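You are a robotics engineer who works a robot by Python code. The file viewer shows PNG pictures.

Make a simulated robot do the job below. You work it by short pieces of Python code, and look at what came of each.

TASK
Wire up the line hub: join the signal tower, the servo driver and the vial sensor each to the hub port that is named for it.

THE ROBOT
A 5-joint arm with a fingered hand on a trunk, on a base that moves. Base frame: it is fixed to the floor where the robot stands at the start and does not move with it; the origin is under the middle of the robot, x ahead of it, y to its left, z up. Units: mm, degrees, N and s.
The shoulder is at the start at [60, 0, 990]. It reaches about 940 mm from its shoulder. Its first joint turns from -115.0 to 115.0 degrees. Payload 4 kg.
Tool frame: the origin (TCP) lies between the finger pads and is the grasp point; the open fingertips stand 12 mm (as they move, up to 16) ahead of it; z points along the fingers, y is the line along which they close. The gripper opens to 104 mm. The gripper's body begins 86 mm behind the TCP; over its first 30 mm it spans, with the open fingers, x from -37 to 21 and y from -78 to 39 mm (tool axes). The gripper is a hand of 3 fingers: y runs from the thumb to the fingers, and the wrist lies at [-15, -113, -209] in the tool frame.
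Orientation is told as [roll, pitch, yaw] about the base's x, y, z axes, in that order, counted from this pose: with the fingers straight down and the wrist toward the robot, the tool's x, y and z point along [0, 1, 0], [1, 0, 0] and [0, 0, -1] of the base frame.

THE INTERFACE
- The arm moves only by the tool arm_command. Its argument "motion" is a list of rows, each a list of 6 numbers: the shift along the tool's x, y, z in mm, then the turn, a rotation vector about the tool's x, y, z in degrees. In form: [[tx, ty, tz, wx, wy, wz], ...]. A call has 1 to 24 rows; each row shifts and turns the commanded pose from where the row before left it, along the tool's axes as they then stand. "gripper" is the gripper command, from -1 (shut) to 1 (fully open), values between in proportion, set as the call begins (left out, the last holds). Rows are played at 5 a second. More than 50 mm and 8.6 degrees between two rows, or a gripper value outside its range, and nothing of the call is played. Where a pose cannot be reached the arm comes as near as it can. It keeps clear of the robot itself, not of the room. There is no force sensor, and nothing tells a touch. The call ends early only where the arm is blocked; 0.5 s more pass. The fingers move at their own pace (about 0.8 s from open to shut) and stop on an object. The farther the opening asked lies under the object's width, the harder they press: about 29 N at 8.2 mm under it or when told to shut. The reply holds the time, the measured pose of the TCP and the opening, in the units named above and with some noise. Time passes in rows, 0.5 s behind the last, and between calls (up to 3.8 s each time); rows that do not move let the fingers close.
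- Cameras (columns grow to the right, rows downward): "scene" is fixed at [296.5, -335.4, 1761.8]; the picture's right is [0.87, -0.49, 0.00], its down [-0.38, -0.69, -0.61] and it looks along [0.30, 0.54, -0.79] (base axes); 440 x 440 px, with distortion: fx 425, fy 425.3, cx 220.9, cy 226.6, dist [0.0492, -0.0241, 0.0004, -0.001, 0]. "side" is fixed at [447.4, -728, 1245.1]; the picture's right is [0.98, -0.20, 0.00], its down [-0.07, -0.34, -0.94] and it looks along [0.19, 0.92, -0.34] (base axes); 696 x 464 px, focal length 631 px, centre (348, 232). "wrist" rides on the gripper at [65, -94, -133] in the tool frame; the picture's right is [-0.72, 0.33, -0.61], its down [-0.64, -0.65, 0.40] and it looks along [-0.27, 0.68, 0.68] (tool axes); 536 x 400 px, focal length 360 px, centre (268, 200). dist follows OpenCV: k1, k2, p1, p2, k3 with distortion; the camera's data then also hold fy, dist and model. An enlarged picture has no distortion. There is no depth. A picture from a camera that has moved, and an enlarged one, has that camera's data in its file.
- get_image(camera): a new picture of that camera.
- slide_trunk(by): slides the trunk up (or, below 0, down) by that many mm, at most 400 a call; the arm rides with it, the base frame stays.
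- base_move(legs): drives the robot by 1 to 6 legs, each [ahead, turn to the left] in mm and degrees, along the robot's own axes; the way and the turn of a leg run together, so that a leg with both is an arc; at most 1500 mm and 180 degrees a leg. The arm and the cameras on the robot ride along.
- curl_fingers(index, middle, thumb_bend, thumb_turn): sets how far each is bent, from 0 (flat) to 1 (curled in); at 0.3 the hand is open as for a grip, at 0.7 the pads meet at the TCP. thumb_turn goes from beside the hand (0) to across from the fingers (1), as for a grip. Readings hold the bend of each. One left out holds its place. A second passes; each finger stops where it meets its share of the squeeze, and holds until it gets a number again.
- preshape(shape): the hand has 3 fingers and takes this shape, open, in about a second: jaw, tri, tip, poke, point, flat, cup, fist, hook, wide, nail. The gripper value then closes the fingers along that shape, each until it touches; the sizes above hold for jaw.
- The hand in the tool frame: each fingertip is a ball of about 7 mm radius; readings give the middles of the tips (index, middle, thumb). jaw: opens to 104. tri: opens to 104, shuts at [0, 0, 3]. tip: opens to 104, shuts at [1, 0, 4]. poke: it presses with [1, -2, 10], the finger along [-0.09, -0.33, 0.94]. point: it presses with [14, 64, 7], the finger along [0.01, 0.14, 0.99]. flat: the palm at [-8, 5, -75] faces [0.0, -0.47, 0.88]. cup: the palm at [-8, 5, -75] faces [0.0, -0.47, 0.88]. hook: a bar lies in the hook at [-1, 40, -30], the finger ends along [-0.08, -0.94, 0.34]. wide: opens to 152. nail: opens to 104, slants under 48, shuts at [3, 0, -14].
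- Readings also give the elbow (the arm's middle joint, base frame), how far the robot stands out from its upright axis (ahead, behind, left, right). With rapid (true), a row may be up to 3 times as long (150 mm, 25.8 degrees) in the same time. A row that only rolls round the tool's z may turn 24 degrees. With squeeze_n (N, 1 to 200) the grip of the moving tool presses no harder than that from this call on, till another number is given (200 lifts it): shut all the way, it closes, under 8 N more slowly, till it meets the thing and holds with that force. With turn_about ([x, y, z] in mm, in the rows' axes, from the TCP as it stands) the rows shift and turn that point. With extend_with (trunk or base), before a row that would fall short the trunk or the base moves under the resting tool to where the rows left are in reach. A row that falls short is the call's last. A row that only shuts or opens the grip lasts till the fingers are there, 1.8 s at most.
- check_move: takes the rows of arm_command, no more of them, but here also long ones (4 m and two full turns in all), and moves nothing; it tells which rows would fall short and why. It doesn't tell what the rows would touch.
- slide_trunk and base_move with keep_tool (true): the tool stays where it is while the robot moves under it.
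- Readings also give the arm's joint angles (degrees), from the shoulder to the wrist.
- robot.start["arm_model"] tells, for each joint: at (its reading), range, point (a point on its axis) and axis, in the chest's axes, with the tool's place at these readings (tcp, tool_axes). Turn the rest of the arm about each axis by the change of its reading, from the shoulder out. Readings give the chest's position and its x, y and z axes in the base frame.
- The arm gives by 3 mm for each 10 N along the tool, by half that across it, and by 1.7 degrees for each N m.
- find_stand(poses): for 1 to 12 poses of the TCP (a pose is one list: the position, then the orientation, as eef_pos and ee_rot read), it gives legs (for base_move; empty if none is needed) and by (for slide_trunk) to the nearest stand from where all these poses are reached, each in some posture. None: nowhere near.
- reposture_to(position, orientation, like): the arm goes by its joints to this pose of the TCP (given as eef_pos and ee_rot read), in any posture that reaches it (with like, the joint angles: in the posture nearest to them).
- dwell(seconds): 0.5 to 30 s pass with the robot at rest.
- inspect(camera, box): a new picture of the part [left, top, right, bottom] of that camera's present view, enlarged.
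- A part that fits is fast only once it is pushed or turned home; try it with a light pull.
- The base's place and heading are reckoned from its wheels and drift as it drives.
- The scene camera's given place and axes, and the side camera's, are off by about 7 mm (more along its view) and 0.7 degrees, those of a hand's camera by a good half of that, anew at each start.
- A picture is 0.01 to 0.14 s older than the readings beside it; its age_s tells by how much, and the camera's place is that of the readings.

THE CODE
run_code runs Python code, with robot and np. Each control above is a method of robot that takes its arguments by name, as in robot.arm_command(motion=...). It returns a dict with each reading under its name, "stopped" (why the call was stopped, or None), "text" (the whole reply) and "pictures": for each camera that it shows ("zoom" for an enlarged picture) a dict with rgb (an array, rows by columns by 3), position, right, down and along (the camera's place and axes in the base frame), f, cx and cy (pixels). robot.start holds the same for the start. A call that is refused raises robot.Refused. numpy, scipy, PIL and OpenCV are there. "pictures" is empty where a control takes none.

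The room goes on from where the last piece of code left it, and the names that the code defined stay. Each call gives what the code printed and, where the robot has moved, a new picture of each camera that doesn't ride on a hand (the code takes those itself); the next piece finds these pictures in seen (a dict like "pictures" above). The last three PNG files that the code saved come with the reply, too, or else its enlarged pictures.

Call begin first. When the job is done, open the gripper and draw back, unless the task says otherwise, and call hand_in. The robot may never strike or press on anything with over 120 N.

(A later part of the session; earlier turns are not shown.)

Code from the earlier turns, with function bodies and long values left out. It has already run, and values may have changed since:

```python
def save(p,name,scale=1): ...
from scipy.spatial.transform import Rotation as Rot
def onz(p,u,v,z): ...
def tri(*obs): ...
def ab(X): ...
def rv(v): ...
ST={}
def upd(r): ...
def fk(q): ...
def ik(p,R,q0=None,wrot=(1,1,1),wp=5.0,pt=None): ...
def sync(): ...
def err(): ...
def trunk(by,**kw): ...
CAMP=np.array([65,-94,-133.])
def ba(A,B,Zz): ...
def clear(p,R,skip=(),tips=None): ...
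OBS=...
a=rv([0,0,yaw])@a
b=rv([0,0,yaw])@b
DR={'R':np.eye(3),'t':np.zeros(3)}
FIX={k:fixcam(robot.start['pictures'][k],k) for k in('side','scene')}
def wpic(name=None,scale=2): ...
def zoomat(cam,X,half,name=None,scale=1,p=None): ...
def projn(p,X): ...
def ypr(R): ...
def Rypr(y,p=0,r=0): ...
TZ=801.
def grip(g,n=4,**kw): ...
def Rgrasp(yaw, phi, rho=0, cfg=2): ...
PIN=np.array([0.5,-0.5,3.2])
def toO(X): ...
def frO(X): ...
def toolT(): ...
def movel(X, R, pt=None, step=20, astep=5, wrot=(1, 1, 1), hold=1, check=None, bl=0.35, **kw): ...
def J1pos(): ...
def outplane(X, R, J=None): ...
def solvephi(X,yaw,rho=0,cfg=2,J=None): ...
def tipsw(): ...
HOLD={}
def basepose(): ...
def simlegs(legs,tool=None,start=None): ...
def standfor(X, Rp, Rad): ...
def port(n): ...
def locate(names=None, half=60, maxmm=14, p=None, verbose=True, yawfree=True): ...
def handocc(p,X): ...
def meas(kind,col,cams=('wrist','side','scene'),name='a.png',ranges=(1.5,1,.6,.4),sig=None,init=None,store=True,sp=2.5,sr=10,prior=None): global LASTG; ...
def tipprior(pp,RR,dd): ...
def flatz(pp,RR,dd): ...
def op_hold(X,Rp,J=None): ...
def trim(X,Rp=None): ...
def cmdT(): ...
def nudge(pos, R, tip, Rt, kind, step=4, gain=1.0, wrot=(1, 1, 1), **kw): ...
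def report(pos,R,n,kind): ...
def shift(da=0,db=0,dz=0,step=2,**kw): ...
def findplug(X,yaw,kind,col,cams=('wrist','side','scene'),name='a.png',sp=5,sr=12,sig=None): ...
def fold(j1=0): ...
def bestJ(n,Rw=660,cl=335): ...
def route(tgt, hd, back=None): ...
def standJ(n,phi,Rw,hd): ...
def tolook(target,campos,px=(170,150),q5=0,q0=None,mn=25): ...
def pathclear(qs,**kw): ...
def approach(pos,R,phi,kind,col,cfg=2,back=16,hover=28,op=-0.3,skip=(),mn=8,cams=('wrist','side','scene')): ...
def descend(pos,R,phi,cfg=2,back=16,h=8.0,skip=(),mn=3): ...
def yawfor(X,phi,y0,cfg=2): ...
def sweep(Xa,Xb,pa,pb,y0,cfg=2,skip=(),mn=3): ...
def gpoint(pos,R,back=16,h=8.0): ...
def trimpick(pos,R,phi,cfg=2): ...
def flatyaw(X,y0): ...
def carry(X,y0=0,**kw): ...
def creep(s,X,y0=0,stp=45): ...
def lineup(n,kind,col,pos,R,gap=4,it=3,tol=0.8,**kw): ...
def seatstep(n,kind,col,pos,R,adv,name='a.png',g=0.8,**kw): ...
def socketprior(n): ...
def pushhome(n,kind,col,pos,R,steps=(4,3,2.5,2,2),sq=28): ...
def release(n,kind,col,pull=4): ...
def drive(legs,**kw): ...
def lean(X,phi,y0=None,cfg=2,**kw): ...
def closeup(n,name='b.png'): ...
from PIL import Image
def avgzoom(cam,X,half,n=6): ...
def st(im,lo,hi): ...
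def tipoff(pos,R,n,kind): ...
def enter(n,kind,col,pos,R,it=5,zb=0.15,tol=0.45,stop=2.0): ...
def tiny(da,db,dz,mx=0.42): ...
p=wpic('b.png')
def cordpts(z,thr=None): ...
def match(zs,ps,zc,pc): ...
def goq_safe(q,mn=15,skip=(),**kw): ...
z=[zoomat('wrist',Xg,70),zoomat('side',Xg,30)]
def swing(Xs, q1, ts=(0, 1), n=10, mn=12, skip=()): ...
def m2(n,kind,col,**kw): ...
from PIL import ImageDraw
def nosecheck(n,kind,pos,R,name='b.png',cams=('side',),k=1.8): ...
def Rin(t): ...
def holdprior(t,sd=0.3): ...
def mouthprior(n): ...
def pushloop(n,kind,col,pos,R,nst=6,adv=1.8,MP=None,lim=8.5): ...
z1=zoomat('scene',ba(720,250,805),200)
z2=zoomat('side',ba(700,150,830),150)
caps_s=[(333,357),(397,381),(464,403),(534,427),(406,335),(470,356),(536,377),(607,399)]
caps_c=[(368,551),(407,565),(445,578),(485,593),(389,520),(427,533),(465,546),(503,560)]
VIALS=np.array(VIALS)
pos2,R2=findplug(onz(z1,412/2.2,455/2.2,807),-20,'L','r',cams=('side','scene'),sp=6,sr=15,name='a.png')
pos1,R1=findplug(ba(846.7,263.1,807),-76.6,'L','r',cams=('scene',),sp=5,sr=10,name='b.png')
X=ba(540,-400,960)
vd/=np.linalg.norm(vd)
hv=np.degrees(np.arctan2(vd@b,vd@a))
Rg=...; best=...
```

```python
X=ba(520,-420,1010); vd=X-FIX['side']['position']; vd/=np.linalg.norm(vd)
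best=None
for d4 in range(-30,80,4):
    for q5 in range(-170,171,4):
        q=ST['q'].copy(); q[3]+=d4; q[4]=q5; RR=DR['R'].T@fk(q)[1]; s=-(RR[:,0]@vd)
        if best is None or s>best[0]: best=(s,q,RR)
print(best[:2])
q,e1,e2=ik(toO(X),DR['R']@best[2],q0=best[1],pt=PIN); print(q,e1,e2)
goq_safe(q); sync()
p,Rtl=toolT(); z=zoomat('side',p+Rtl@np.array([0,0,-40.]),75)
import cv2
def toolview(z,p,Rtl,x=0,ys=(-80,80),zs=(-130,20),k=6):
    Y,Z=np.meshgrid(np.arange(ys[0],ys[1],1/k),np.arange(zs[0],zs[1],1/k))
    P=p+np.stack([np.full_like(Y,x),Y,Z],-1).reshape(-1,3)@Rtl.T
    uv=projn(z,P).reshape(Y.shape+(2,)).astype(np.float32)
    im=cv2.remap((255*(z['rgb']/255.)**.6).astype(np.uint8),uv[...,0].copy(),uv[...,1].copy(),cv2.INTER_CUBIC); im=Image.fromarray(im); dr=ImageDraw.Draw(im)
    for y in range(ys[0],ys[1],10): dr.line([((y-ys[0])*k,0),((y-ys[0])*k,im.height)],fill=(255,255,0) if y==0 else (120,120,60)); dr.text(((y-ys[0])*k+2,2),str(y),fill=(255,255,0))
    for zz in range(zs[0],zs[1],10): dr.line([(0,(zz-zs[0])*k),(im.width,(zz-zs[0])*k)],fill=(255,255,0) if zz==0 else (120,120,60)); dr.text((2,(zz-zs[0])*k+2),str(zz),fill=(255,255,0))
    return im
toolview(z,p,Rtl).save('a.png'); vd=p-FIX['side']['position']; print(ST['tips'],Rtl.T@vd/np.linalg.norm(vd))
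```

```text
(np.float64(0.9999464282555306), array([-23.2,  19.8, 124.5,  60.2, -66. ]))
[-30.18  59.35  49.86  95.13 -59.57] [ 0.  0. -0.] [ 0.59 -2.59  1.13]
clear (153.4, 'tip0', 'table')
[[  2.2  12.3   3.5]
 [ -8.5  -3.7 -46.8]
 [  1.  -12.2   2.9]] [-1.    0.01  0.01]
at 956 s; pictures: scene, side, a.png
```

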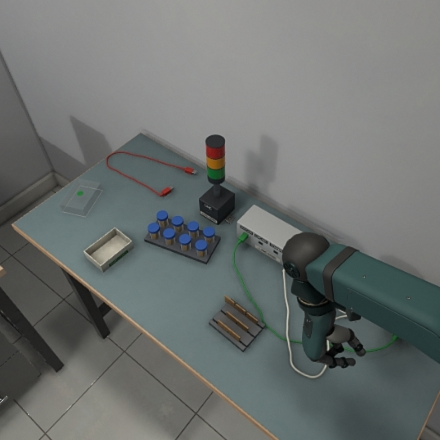

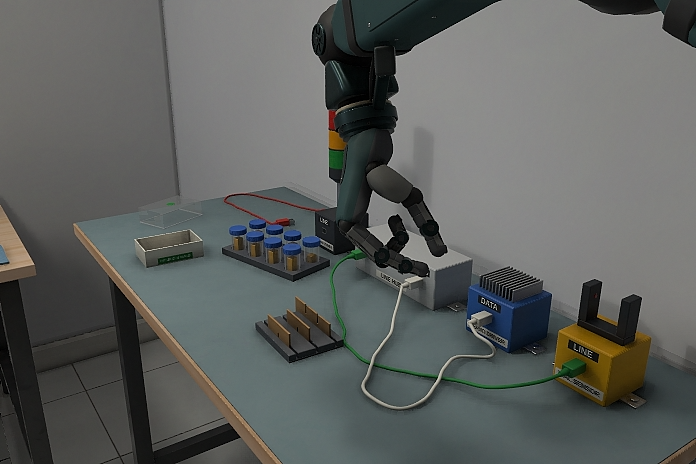

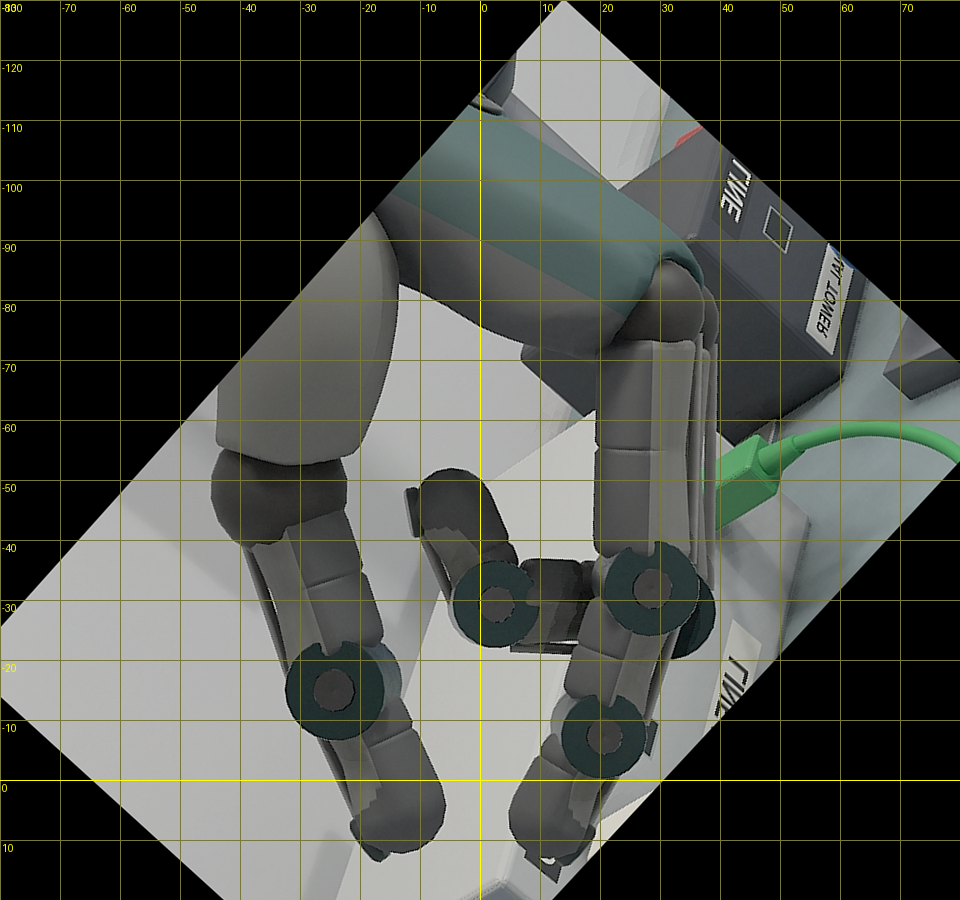

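```python
def fingerpts(dy=0):
    P=[]
    def caps(p0,p1,r0,r1,n,name):
        for t in np.linspace(0,1,n): P.append((np.array(p0,float)*(1-t)+np.array(p1,float)*t,r0*(1-t)+r1*t,name))
    def cyl(c,r,h,name):
        for sx in(-h,0,h):
            for t in np.linspace(0,2*np.pi,12,endpoint=False): P.append((np.array(c,float)+[sx,r*np.cos(t),r*np.sin(t)],0,name))
    caps((0,-13-dy,3),(0,-23.5-dy*.7,-16),7.5,8,4,'thumb1'); cyl((0,-23.5-dy*.7,-16),8.3,11,'thumbIP'); caps((0,-23.5-dy*.7,-16),(0,-32.5-dy*.3,-50),9,9.5,6,'thumb2'); P.append((np.array([0,-32.5-dy*.3,-50.]),11.5,'thumbMCP'))
    caps((0,-31,-62),(0,-30,-85),15,18,4,'thenar')
    caps((1,12+dy,3.5),(2,21.5+dy*.8,-9),7,7,3,'idx1'); cyl((2,21.5+dy*.8,-9),7,9.5,'idxDIP'); caps((2,21.5+dy*.8,-9),(5,29.5+dy*.6,-33),8,8,5,'idx2'); cyl((5,29.5+dy*.6,-33),8,10.5,'idxPIP'); caps((5,29.5+dy*.6,-33),(10,31,-80),9,9,7,'idx3')
    P+=[(np.array([-8,-10,-105.]),30,'palm'),(np.array([-10,-55,-130.]),40,'palm2'),(CAMP,22,'cam')]
    return P
def vialclear(p,Rt,dy=0,V=None,top=3):
    V=VIALS if V is None else V; out={}
    for c,r,nm in fingerpts(dy):
        X=ab(p+Rt@c)
        for i,v in enumerate(V):
            d=np.hypot(max(np.hypot(*(X[:2]-v[:2]))-16.5,0),max(X[2]-853,0))-r
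            if d<out.get(nm,(1e9,))[0]: out[nm]=(round(float(d),1),i)
    return sorted([(v[0],k,v[1]) for k,v in out.items()])[:top]
for phi in [38,42,46,50]:
    Rg=Rgrasp(0,phi)
    for back in [15]:
        for gap in [16.2,13.2,6]:
            X=port('tower')-a*(gap+back)+[0,0,1.5]; print(phi,back,gap,vialclear(X-Rg@PIN,Rg))
    X=gpoint(pos2,R2); Rg=Rgrasp(ypr(R2)[0],phi); print('   pick',vialclear(X-Rg@PIN,Rg,dy=10),clear(X-Rg@PIN,Rg,skip=('table','rack')))
```

```text
38 15 16.2 [(4.6, 'thumbIP', 6), (8.0, 'idxPIP', 5), (9.0, 'thumb2', 6)]
38 15 13.2 [(7.3, 'thumbIP', 6), (10.3, 'idxPIP', 5), (11.1, 'thumb2', 6)]
38 15 6 [(13.5, 'thumbIP', 7), (14.7, 'thumb2', 7), (16.0, 'idxPIP', 5)]
   pick [(2.6, 'cam', 0), (33.1, 'palm2', 4), (46.2, 'thenar', 4)] (45.4, 'cam', 'box')
42 15 16.2 [(3.6, 'thumbIP', 6), (5.7, 'idxPIP', 5), (7.3, 'thumb2', 6)]
42 15 13.2 [(6.2, 'thumbIP', 6), (8.1, 'idxPIP', 5), (9.5, 'thumb2', 6)]
42 15 6 [(12.5, 'thumbIP', 6), (13.0, 'thumb2', 7), (13.3, 'idxPIP', 5)]
   pick [(-5.8, 'cam', 0), (27.5, 'palm2', 4), (42.9, 'thenar', 4)] (36.1, 'cam', 'box')
46 15 16.2 [(2.6, 'thumbIP', 6), (3.8, 'idxPIP', 5), (5.7, 'thumb2', 6)]
46 15 13.2 [(5.1, 'thumbIP', 6), (5.4, 'idxPIP', 5), (7.8, 'idx3', 5)]
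46 15 6 [(10.5, 'idxPIP', 5), (11.3, 'thumb2', 7), (11.6, 'thumbIP', 6)]
   pick [(-11.7, 'cam', 0), (22.0, 'palm2', 4), (40.0, 'thenar', 4)] (27.6, 'cam', 'box')
50 15 16.2 [(1.4, 'idxPIP', 5), (2.0, 'thumbIP', 6), (3.4, 'idx3', 5)]
50 15 13.2 [(3.1, 'idxPIP', 5), (4.5, 'thumbIP', 6), (5.4, 'idx3', 5)]
50 15 6 [(7.8, 'idxPIP', 5), (8.9, 'idx3', 5), (9.6, 'thumb2', 7)]
   pick [(-11.1, 'cam', 0), (16.7, 'palm2', 4), (37.6, 'thenar', 4)] (20.7, 'cam', 'box')
at 956 s; pictures: none, as the robot has not moved
```

```python
fold(0)
print(basepose())
P=basepose(); w=lambda x:(x+180)%360-180
def path(pts,hd,start=None):
    # pts: (a,b,backwards)
    P=basepose() if start is None else np.array(start,float); legs=[]
    for A,B,bk in pts:
        v=np.array([A,B])-P[:2]; h=np.degrees(np.arctan2(v[1],v[0]))+(180 if bk else 0)
        if abs(w(h-P[2]))>0.5: legs.append((0,w(h-P[2])))
        legs.append((np.linalg.norm(v)*(-1 if bk else 1),0)); P=np.array([A,B,h])
    if hd is not None: legs.append((0,w(hd-P[2])))
    return legs
legs=path([(30,-880,True),(30,-330,False)],10); print(legs); simlegs(legs)
drive(legs)
```

```text
fold clear (181.1, 'wrist', 'wall')
[ 377.66 -989.65   50.79]
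[(0, np.float64(-68.29035746875667)), (np.float64(-364.54487901430264), 0), (0, np.float64(107.50497671916901)), (np.float64(550.0), 0), (0, np.float64(-80.0))]
end [  30. -330.   10.] min dist {'tabletop': 336, 'legR': 387} 
base [  33.23 -324.19    8.99] q [ -0.1   5.2 117.8  57.1   0.2] tool [ 436.31 -246.41 1091.9 ]
at 977 s; pictures: scene, side
```

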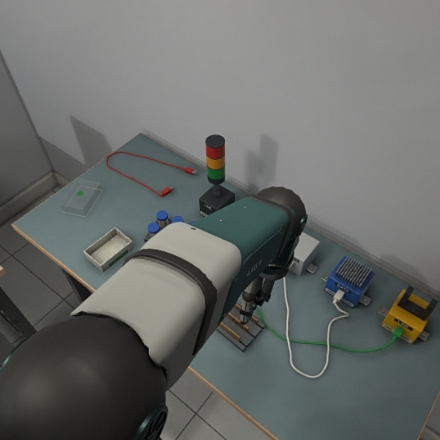

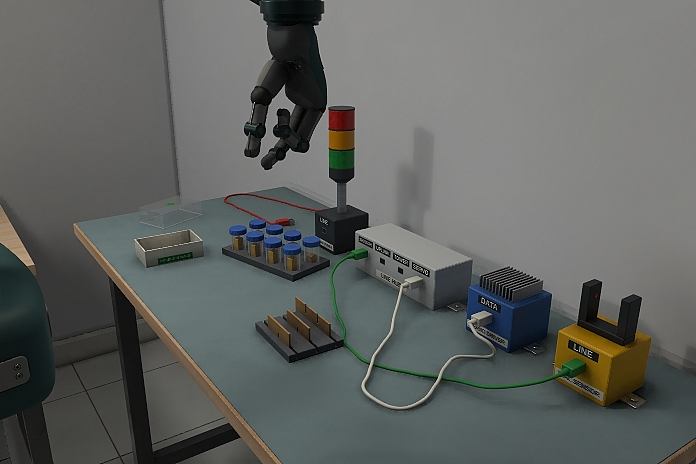

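```python
trunk(-20)
y=lean(ba(560,-180,960),30); print(y,ST['q'])
locate(maxmm=22); locate(); print(basepose())
for phi in [31,33,35]:
    s=trimpick(pos2,R2,phi); X=gpoint(pos2,R2,15); Rg=Rgrasp(ypr(R2)[0],phi); print(phi,s,vialclear(X-Rg@PIN,Rg,dy=10)); simlegs([(s,0)],tool=ab(X))
wpic('b.png');
```

```text
-38.49317912678852 [ -8.8  17.9 134.1 -18.6 -44. ]
locate ['pUPLINK', 'pTOWER', 'lSENSOR', 'lUPLINK', 'ptower'] shift [ 7.78 -6.75 -1.  ] yaw -0.54 res [0.19 0.33 0.17 0.21 0.16]
locate ['pUPLINK', 'pTOWER', 'lSENSOR', 'lUPLINK', 'ptower'] shift [ 0.02  0.01 -1.01] yaw -0.00 res [0.21 0.24 0.19 0.24 0.13]
[  28.07 -324.12    9.63]
31 114.45887100231569 [(18.3, 'cam', 0), (43.1, 'palm2', 4), (53.1, 'thenar', 4)]
end [ 140.91 -304.97    9.63] min dist {'tabletop': 226, 'legR': 353} J1 33..37 R 777..867
33 78.27643775193506 [(13.8, 'cam', 0), (40.3, 'palm2', 4), (51.1, 'thenar', 4)]
end [ 105.24 -311.02    9.63] min dist {'tabletop': 261, 'legR': 378} J1 33..36 R 806..868
35 41.777509188736154 [(9.3, 'cam', 0), (37.5, 'palm2', 4), (49.3, 'thenar', 4)]
end [  69.26 -317.13    9.63] min dist {'tabletop': 297, 'legR': 405} J1 33..34 R 836..869
at 981 s; pictures: scene, side, b.png
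```

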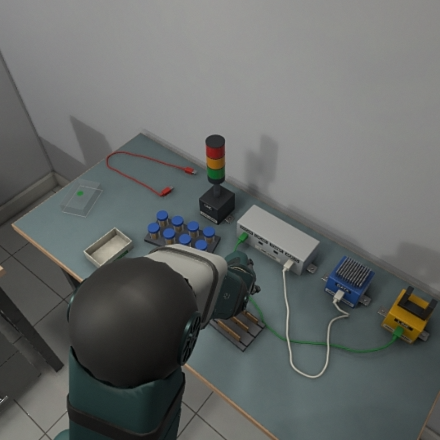

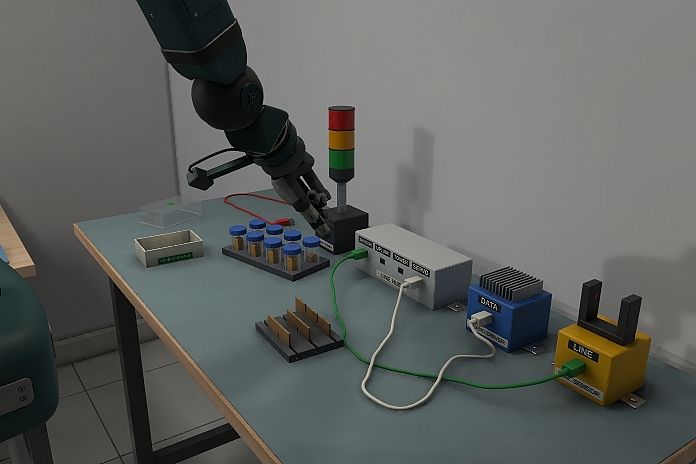

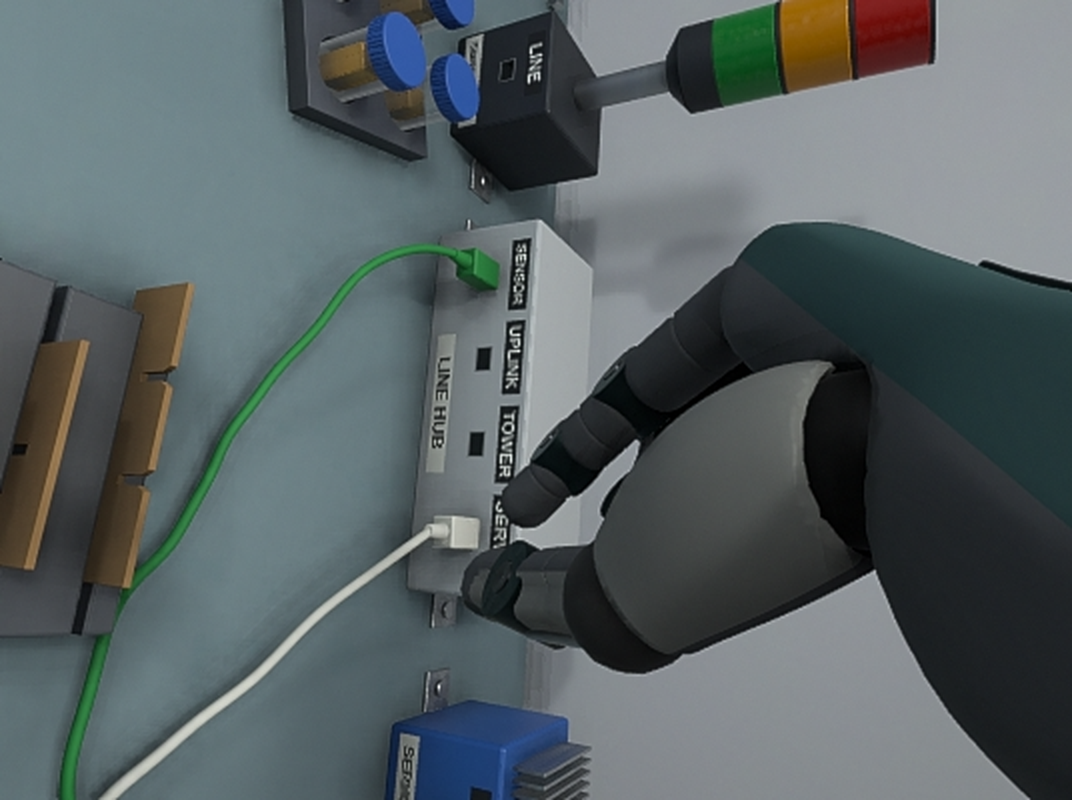

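```python
y=lean(ba(520,-180,980),30)
drive([(96,0)])
y=lean(ba(620,-190,950),30); locate(); print(basepose())
for k,v in enumerate(VIALS): OBS['v%d'%k]=(v[0]-14,v[0]+14,v[1]-14,v[1]+14,853.5)
OBS['rackall']=OBS.pop('rack'); RACKALL=OBS['rackall']; OBS['rackall']=RACKALL[:4]+(816,)
y=lean(ba(620,100,990),32)
phi=solvephi(gpoint(pos2,R2,15),ypr(R2)[0]); print('phi',phi)
pos,R=approach(pos2,R2,phi,'L','r',back=15); print(ab(pos),ypr(R))
wpic('b.png');
```

```text
base [ 122.38 -308.2     9.13] q [ -9.6  10.7 139.9 -16.9 -43.9] tool [ 616.31 -163.95  983.4 ]
locate ['pUPLINK', 'pTOWER', 'lSENSOR', 'lUPLINK', 'lTOWER', 'lSERVO'] shift [-0.72 -0.06 -0.48] yaw -0.09 res [0.17 0.53 0.14 0.17 0.26 0.12]
[ 123.3  -309.18    9.22]
phi 31.918771191296102
skew -0.0
fit [746.05 269.63 807.22] ypr [-7.33 -0.03 -0.42] n [125] inl 0.99 sd [0.4  0.42 0.35 0.78 0.56 0.49] sh [ 0. -0.] {}
[746.05 269.63 807.22] [-7.33 -0.03 -0.42]
at 994 s; pictures: scene, side, a.png, b.png
```

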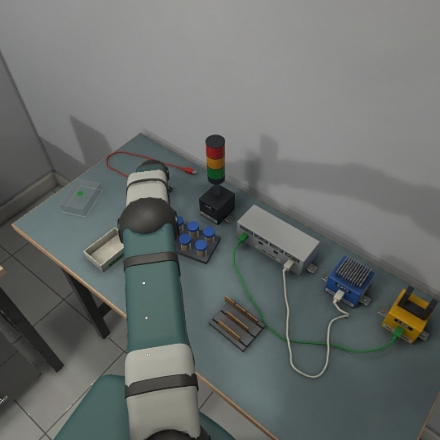

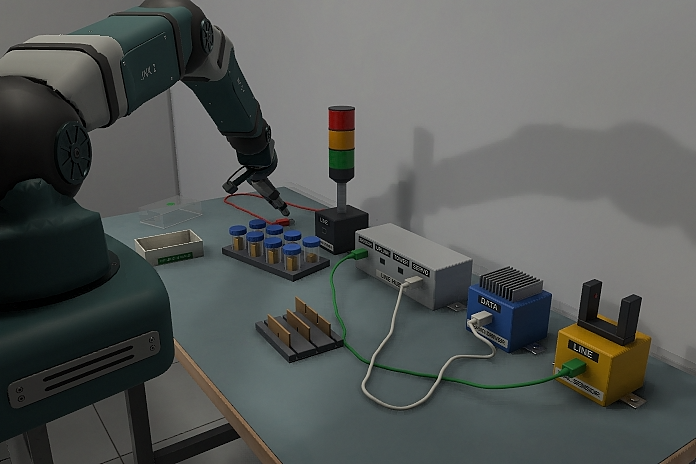

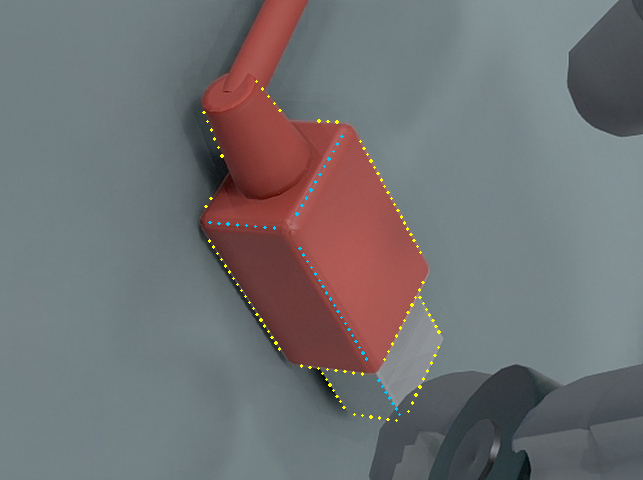

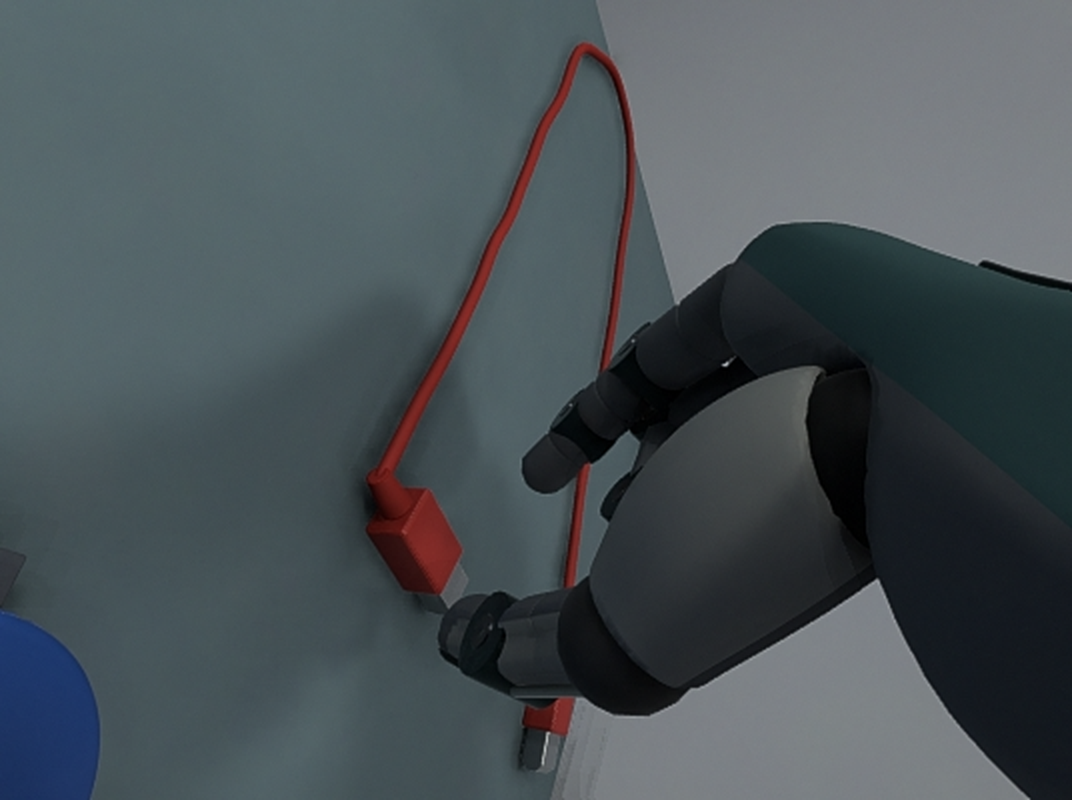

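```python
pos2,R2=pos.copy(),R.copy()
Xg,Rg=descend(pos2,R2,phi,back=15)
z=zoomat('side',ba(640,220,850),90)
r=grip(-1,n=8,squeeze_n=13); print(r['finger_gap'],ST['tips'])
shift(0,0,8,step=4)
pos,R=meas('L','r',sr=4,sp=2,prior=tipprior); print(ab(pos),ypr(R))
save(z,'b.png',1.4)
```

```text
skew -0.2
tips [737.25 297.09 808.85 730.33 246.16 808.55] (array([1.4, 0.3, 0. ]), array([-0.1, -0. ,  0. ]))
12.0 [[  0.9  10.9   3.8]
 [ -9.1  -4.9 -54.7]
 [ -0.1 -14.6   2.9]]
fit [743.1  268.12 814.99] ypr [-7.4   0.59 -0.81] n [62, 99, 10] inl 0.89 sd [0.37 0.61 0.48 0.96 0.37 0.73] sh [ 1.37 -0.87  0.04  0.09  0.01  0.1 ] {}
 in hand [-8.53 -2.38 10.16] tilt [  0.43 -32.49  -0.84] tips in plug [-11.38  13.27   0.46 -11.01 -12.25   1.44]
[743.1  268.12 814.99] [-7.4   0.59 -0.81]
at 998 s; pictures: scene, side, a.png, b.png
```

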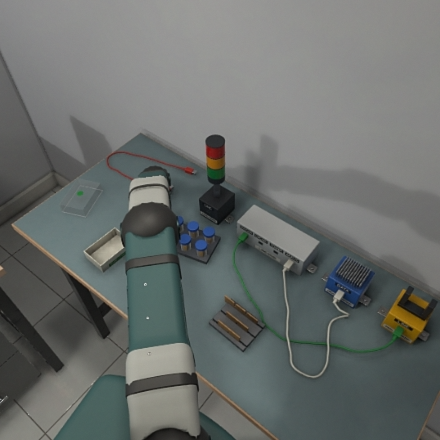

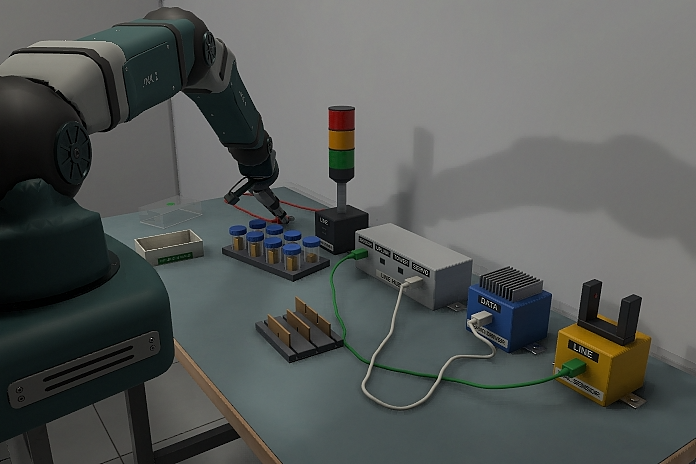

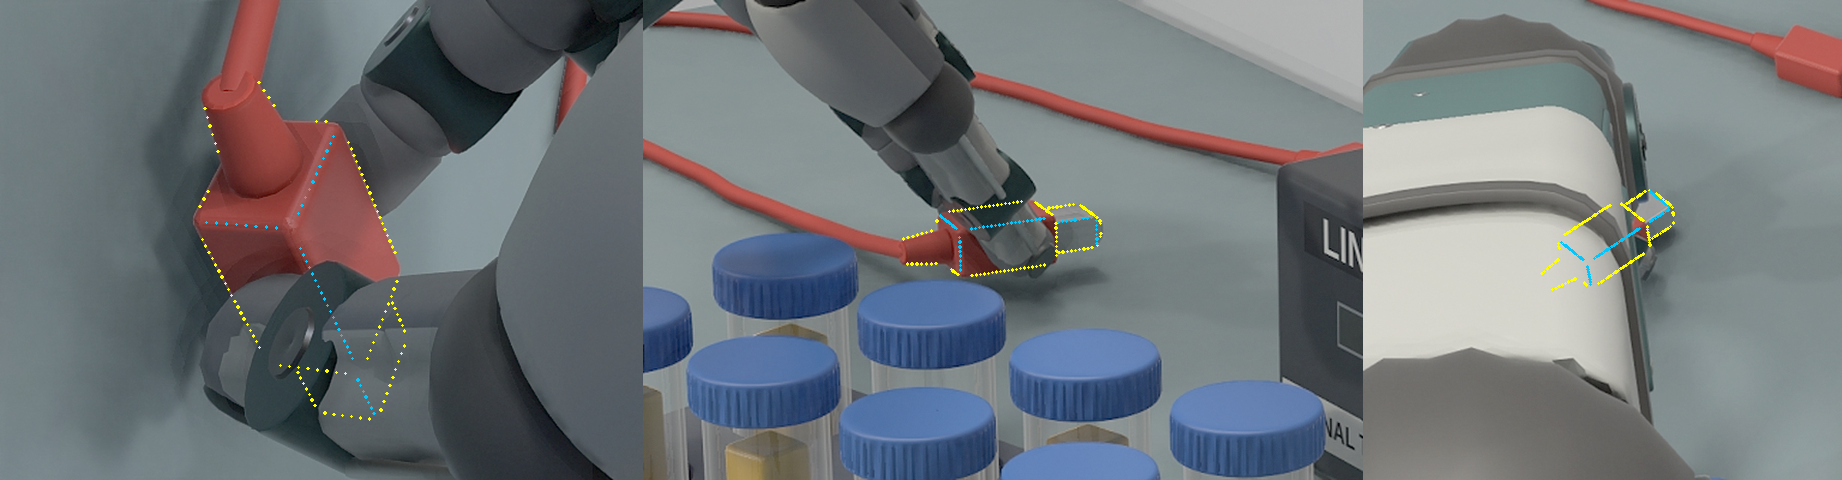

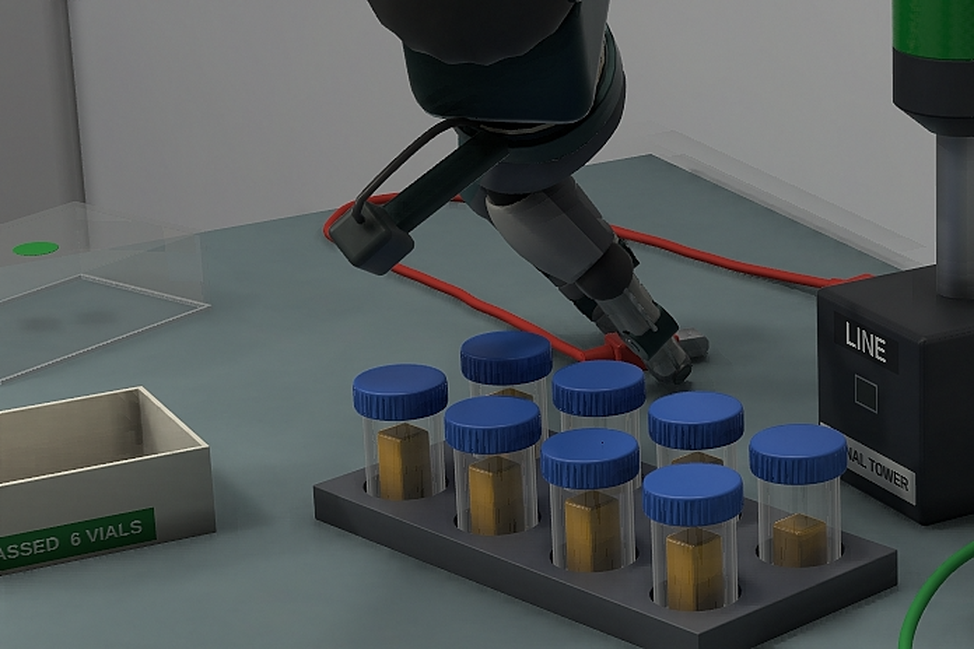

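```python
Xn=ba(722,315,TZ+8); yy=yawfor(Xn,43,0); Rg=Rgrasp(yy,43); print(yy,vialclear(Xn-Rg@PIN,Rg,dy=10),clear(Xn-Rg@PIN,Rg,skip=('table',)),ik(toO(Xn),DR['R']@Rg,pt=PIN))
p,Rc=cmdT(); movel(Xn+[0,0,14],Rgrasp(yawfor(Xn,33,0),33),step=8,check=(5,('table',)))
movel(Xn+[0,0,10],Rg,step=8,check=(5,('table',)))
movel(Xn,Rg,step=3); print(err(),tipsw()[[0,2]])
pos,R=meas('L','r',cams=('wrist','side'),sr=8,sp=2,prior=tipprior,name=None); print(ab(pos),ypr(R))
grip(-0.3,n=6,squeeze_n=13)
movel(Xn+[0,0,28],Rg,step=8)
pos,R=findplug(pos,ypr(R)[0],'L','r',cams=('wrist',),sp=4,sr=6,sig=0.01); print(ab(pos),ypr(R),solvephi(gpoint(pos,R,15),ypr(R)[0]))
```

```text
2.6184842249353726 [(5.6, 'cam', 0), (41.1, 'palm2', 4), (69.1, 'thenar', 4)] (7.7, 'cam', 'v0') (array([-40.97,  78.96,  49.13,  -2.35, -57.16]), array([ 0., -0.,  0.]), array([0., 0., 0.]))
(array([-1. ,  0.5,  0.9]), array([ 0. ,  0.1, -0.1])) [[720.37 327.67 809.72]
 [721.62 302.2  811.02]]
fit [734.55 315.25 810.  ] ypr [ 2.65 -5.42  0.34] n [55, 70] inl 0.91 sd [0.42 0.87 0.49 1.2  0.66 1.05] sh [-0.18 -0.24 -0.02 -0.05] {}
 in hand [-9.28 -2.13 12.85] tilt [ -0.06 -37.48   0.32] tips in plug [-13.56  13.07   0.93 -13.37 -12.43   2.36]
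[734.55 315.25 810.  ] [ 2.65 -5.42  0.34]
fit [734.99 313.26 807.6 ] ypr [ 1.93  0.01 -0.01] n [141] inl 1.00 sd [0.39 0.56 0.31 0.68 0.34 0.43] sh [-0. -0.] {}
[734.99 313.26 807.6 ] [ 1.93  0.01 -0.01] 41.80734951859409
at 1006 s; pictures: scene, side, a.png
```

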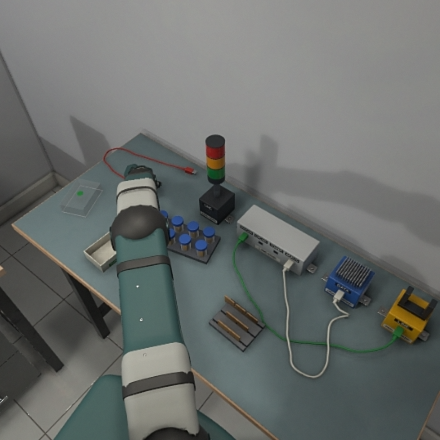

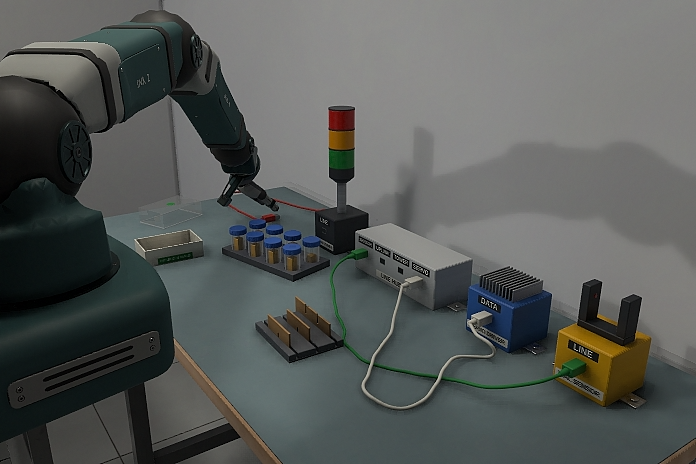

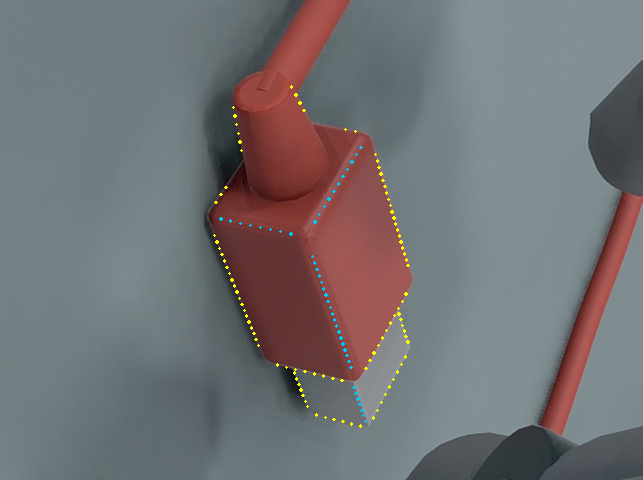

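```python
pos2,R2=pos.copy(),R.copy()
Xg,Rg=descend(pos2,R2,42.5,back=16,mn=2)
print('tips',np.array([R2.T@(t-pos2) for t in [frO(ST['p']+ST['R']@tt) for tt in ST['tips'][[0,2]]]]))
r=grip(-1,n=8,squeeze_n=13); print(r['finger_gap'],ST['tips'])
shift(0,0,10,step=4); shift(0,0,60,step=10)
pos,R=meas('L','r',cams=('wrist','side'),sr=4,sp=2,prior=tipprior); print(ab(pos),ypr(R))
Xin=port('tower')-a*8
for Rad in [600,630,660]: standfor(Xin,Rypr(0,-1,0),Rad)
```

```text
skew 0.5
tips [718.45 339.13 809.55 720.44 287.07 809.32] (array([ 0. , -0. ,  0.1]), array([-0.1, -0.1,  0.1]))
tips [[-15.66  26.41   1.96]
 [-15.42 -25.69   1.72]]
10.6 [[  1.3   9.1   3.9]
 [ -8.3  -3.5 -55.2]
 [  0.4 -15.8   3.4]]
fit [732.41 310.34 878.09] ypr [ 3.47  0.53 -1.87] n [53, 84] inl 0.91 sd [0.43 0.83 0.45 0.8  0.3  0.93] sh [-0.05 -1.27  0.18 -0.04] {}
 in hand [-8.45 -3.29 12.8 ] tilt [  2.42 -42.98  -2.16] tips in plug [-13.    12.61   0.2  -13.09 -12.31   0.49]
[732.41 310.34 878.09] [ 3.47  0.53 -1.87]
gamma 47.1 J1 [ 160.87 -450.38] wrist [ 568.93  -10.5  1002.26]
gamma 47.1 J1 [ 140.47 -472.37] wrist [ 568.93  -10.5  1002.26]
gamma 47.1 J1 [ 120.06 -494.36] wrist [ 568.93  -10.5  1002.26]
at 1013 s; pictures: scene, side, a.png
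```

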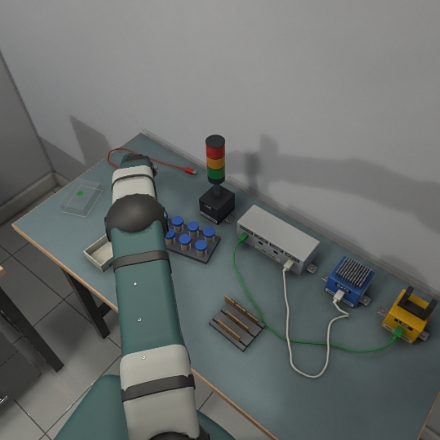

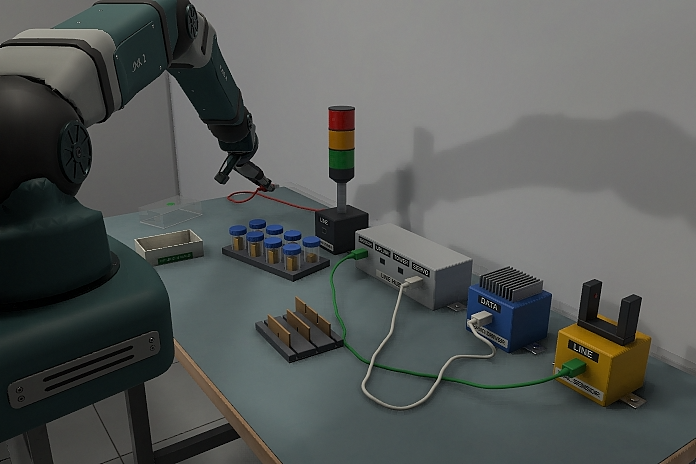

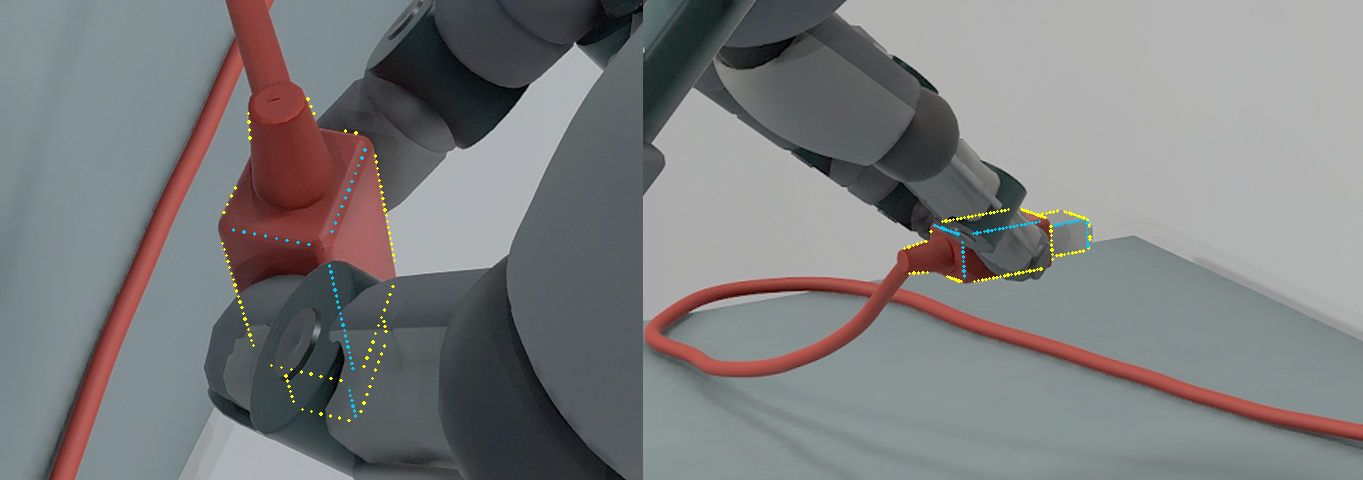

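```python
def yaw0(X):
    v=X-frO(J1pos()); t=Rot.from_matrix(np.diag([-1,1,-1])@HOLD['R'].T).as_euler('ZYX',degrees=True)
    return np.degrees(np.arctan2(v@b,v@a))-np.degrees(np.arctan2(0.6018,0.7986*np.sin(np.radians(-t[1]))))
def stepdrive(legs,Xf,dmax=45,mn=25):
    # Xf: place of the held plug (room frame), or a function of the share of the way
    steps=[]
    for d,t in legs:
        k=int(max(1,np.ceil(max(abs(d),abs(t)*15)/(2*dmax)))); steps+=[(d/k,t/k)]*k
    for i,(d,t) in enumerate(steps):
        X=Xf((i+.5)/len(steps)) if callable(Xf) else Xf
        P=basepose(); B=ba(P[0],P[1],0); h=ba(np.cos(np.radians(P[2])),np.sin(np.radians(P[2])),0)
        X0=rv([0,0,-t/2])@(X-B-h*d/2)+B
        carry(X0,yaw0(X0),step=25,check=(mn,()))
        r=upd(robot.base_move(legs=[[float(d),float(t)]])); sync()
        if r['stopped'] or r['finger_gap']<6: print(r['text']); raise Exception('stepdrive')
    X=Xf(1) if callable(Xf) else Xf
    carry(X,yaw0(X),step=25,check=(mn,())); print('base',basepose(),len(steps),'steps; J1',ab(frO(J1pos())))
Xh=ba(655,195,985)
carry(ba(700,280,960),2,step=12,check=(25,())); carry(Xh,2,step=12,check=(25,()))
legs=path([(55,-503,True)],10); print(legs); simlegs(legs,tool=ab(Xh))
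stepdrive(legs[:2],Xh)
```

```text
[(0, np.float64(61.36528155403005)), (np.float64(-205.5001365310425), 0), (0, np.float64(-60.588037278369754))]
end [  55. -503.   10.] min dist {'tabletop': 243, 'legR': 349} J1 -29..42 R 673..875
base [  57.92 -505.51   71.12] 14 steps; J1 [  79.3  -447.25 1037.89]
at 1049 s; pictures: scene, side
```

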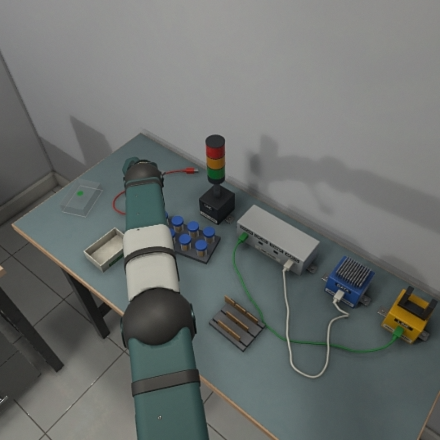

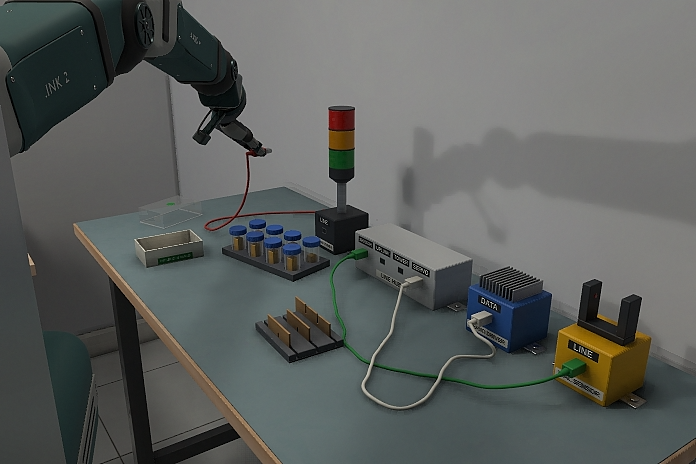

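```python
Xh=ba(660,185,975)
stepdrive([(0,-59)],Xh)
pos,R=meas('L','r',cams=('wrist','side'),sr=6,sp=4,prior=tipprior); print(ab(pos),ypr(R))
wpic('b.png');
```

```text
base [  56.05 -501.46   12.02] 10 steps; J1 [ 118.61 -491.71 1037.9 ]
fit [660.84 187.45 974.94] ypr [ 5.05 -0.34  0.05] n [44, 80] inl 0.98 sd [0.42 0.87 0.43 0.82 0.28 0.89] sh [ 0.3  -0.58  0.04  0.02] {}
 in hand [-10.04  -2.25  14.76] tilt [  1.27 -42.44  -1.83] tips in plug [-16.07  12.86   0.18 -15.7  -12.18   1.84]
[660.84 187.45 974.94] [ 5.05 -0.34  0.05]
at 1074 s; pictures: scene, side, a.png, b.png
```

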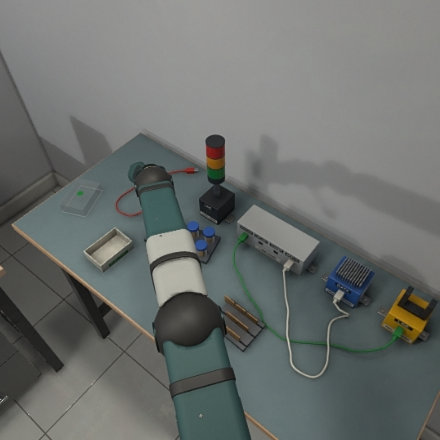

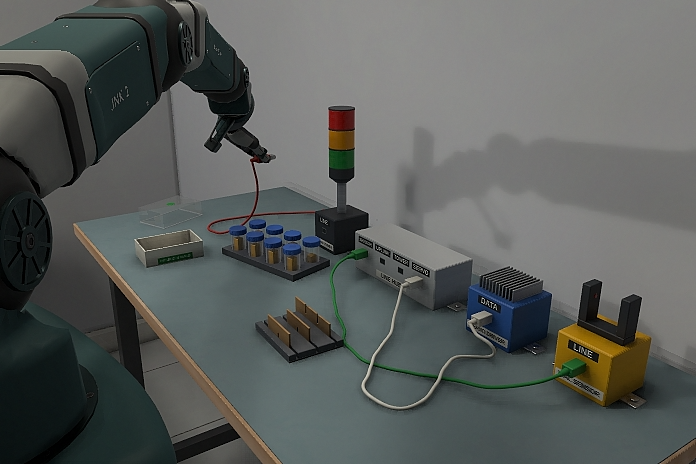

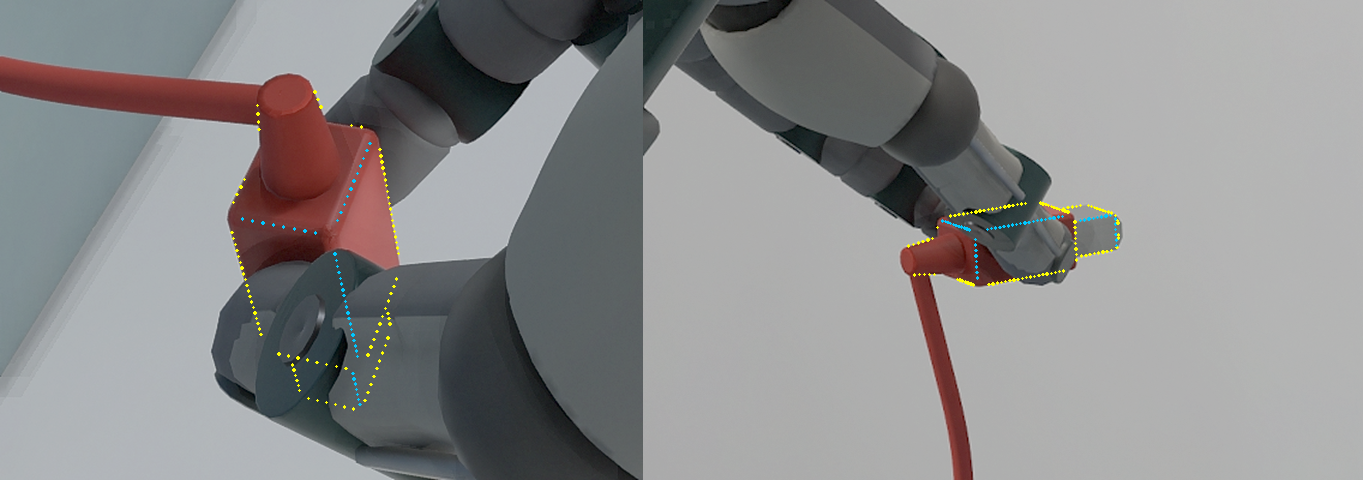

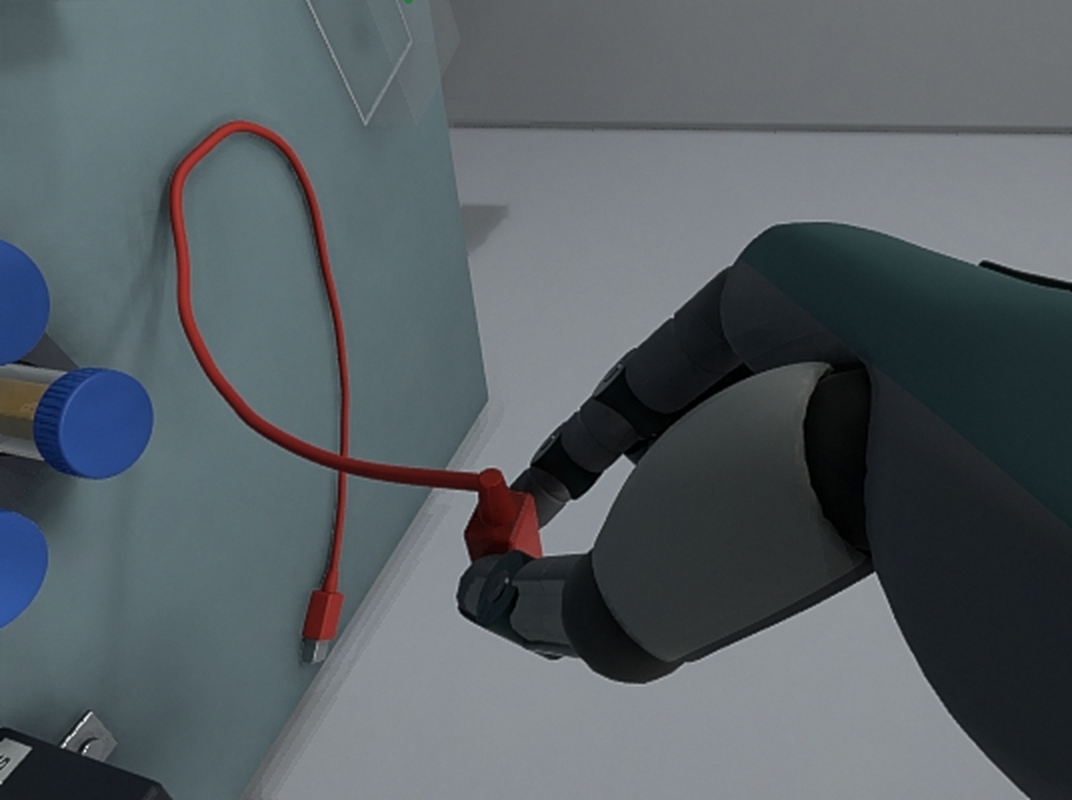

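```python
print(trim(port('tower')-a*8,Rypr(0,-1,0)))
for X in [ba(695,165,940),ba(708,135,905),ba(708,102,900)]:
    y=carry(X,yaw0(X),step=10,check=(8,())); print(y,ST['q'])
pos,R=meas('L','r',sr=4,sp=3,prior=tipprior); report(pos,R,'tower','L')
wpic('b.png'); z=zoomat('side',ba(680,130,850),70); save(z,'c.png',1.4)
```

```text
out of plane now 1.3, ahead by 30
30.11105705147393
2.273357351222864 [-39.1  77.3  30.   17.7 -56. ]
0.32909891952905485 [-37.2  75.8  38.7  10.4 -55.5]
-1.1543137866972162 [-35.6  69.6  52.1   3.5 -55.7]
fit [708.08 101.16 898.56] ypr [-1.52 -0.11 -0.29] n [51, 85] inl 0.97 sd [0.44 0.84 0.47 0.82 0.32 0.85] sh [-0.06 -0.54  0.06 -0.03] {}
 in hand [-9.31 -2.19 14.05] tilt [  1.01 -42.27  -2.01] tips in plug [-15.14  12.7    0.22 -14.6  -12.35   1.82]
  tip-port (a,b,z) [-6.92 -1.07 57.45]  face gap 20.1 ypr [-1.52 -0.11 -0.29]
at 1079 s; pictures: scene, side, a.png, b.png, c.png
```

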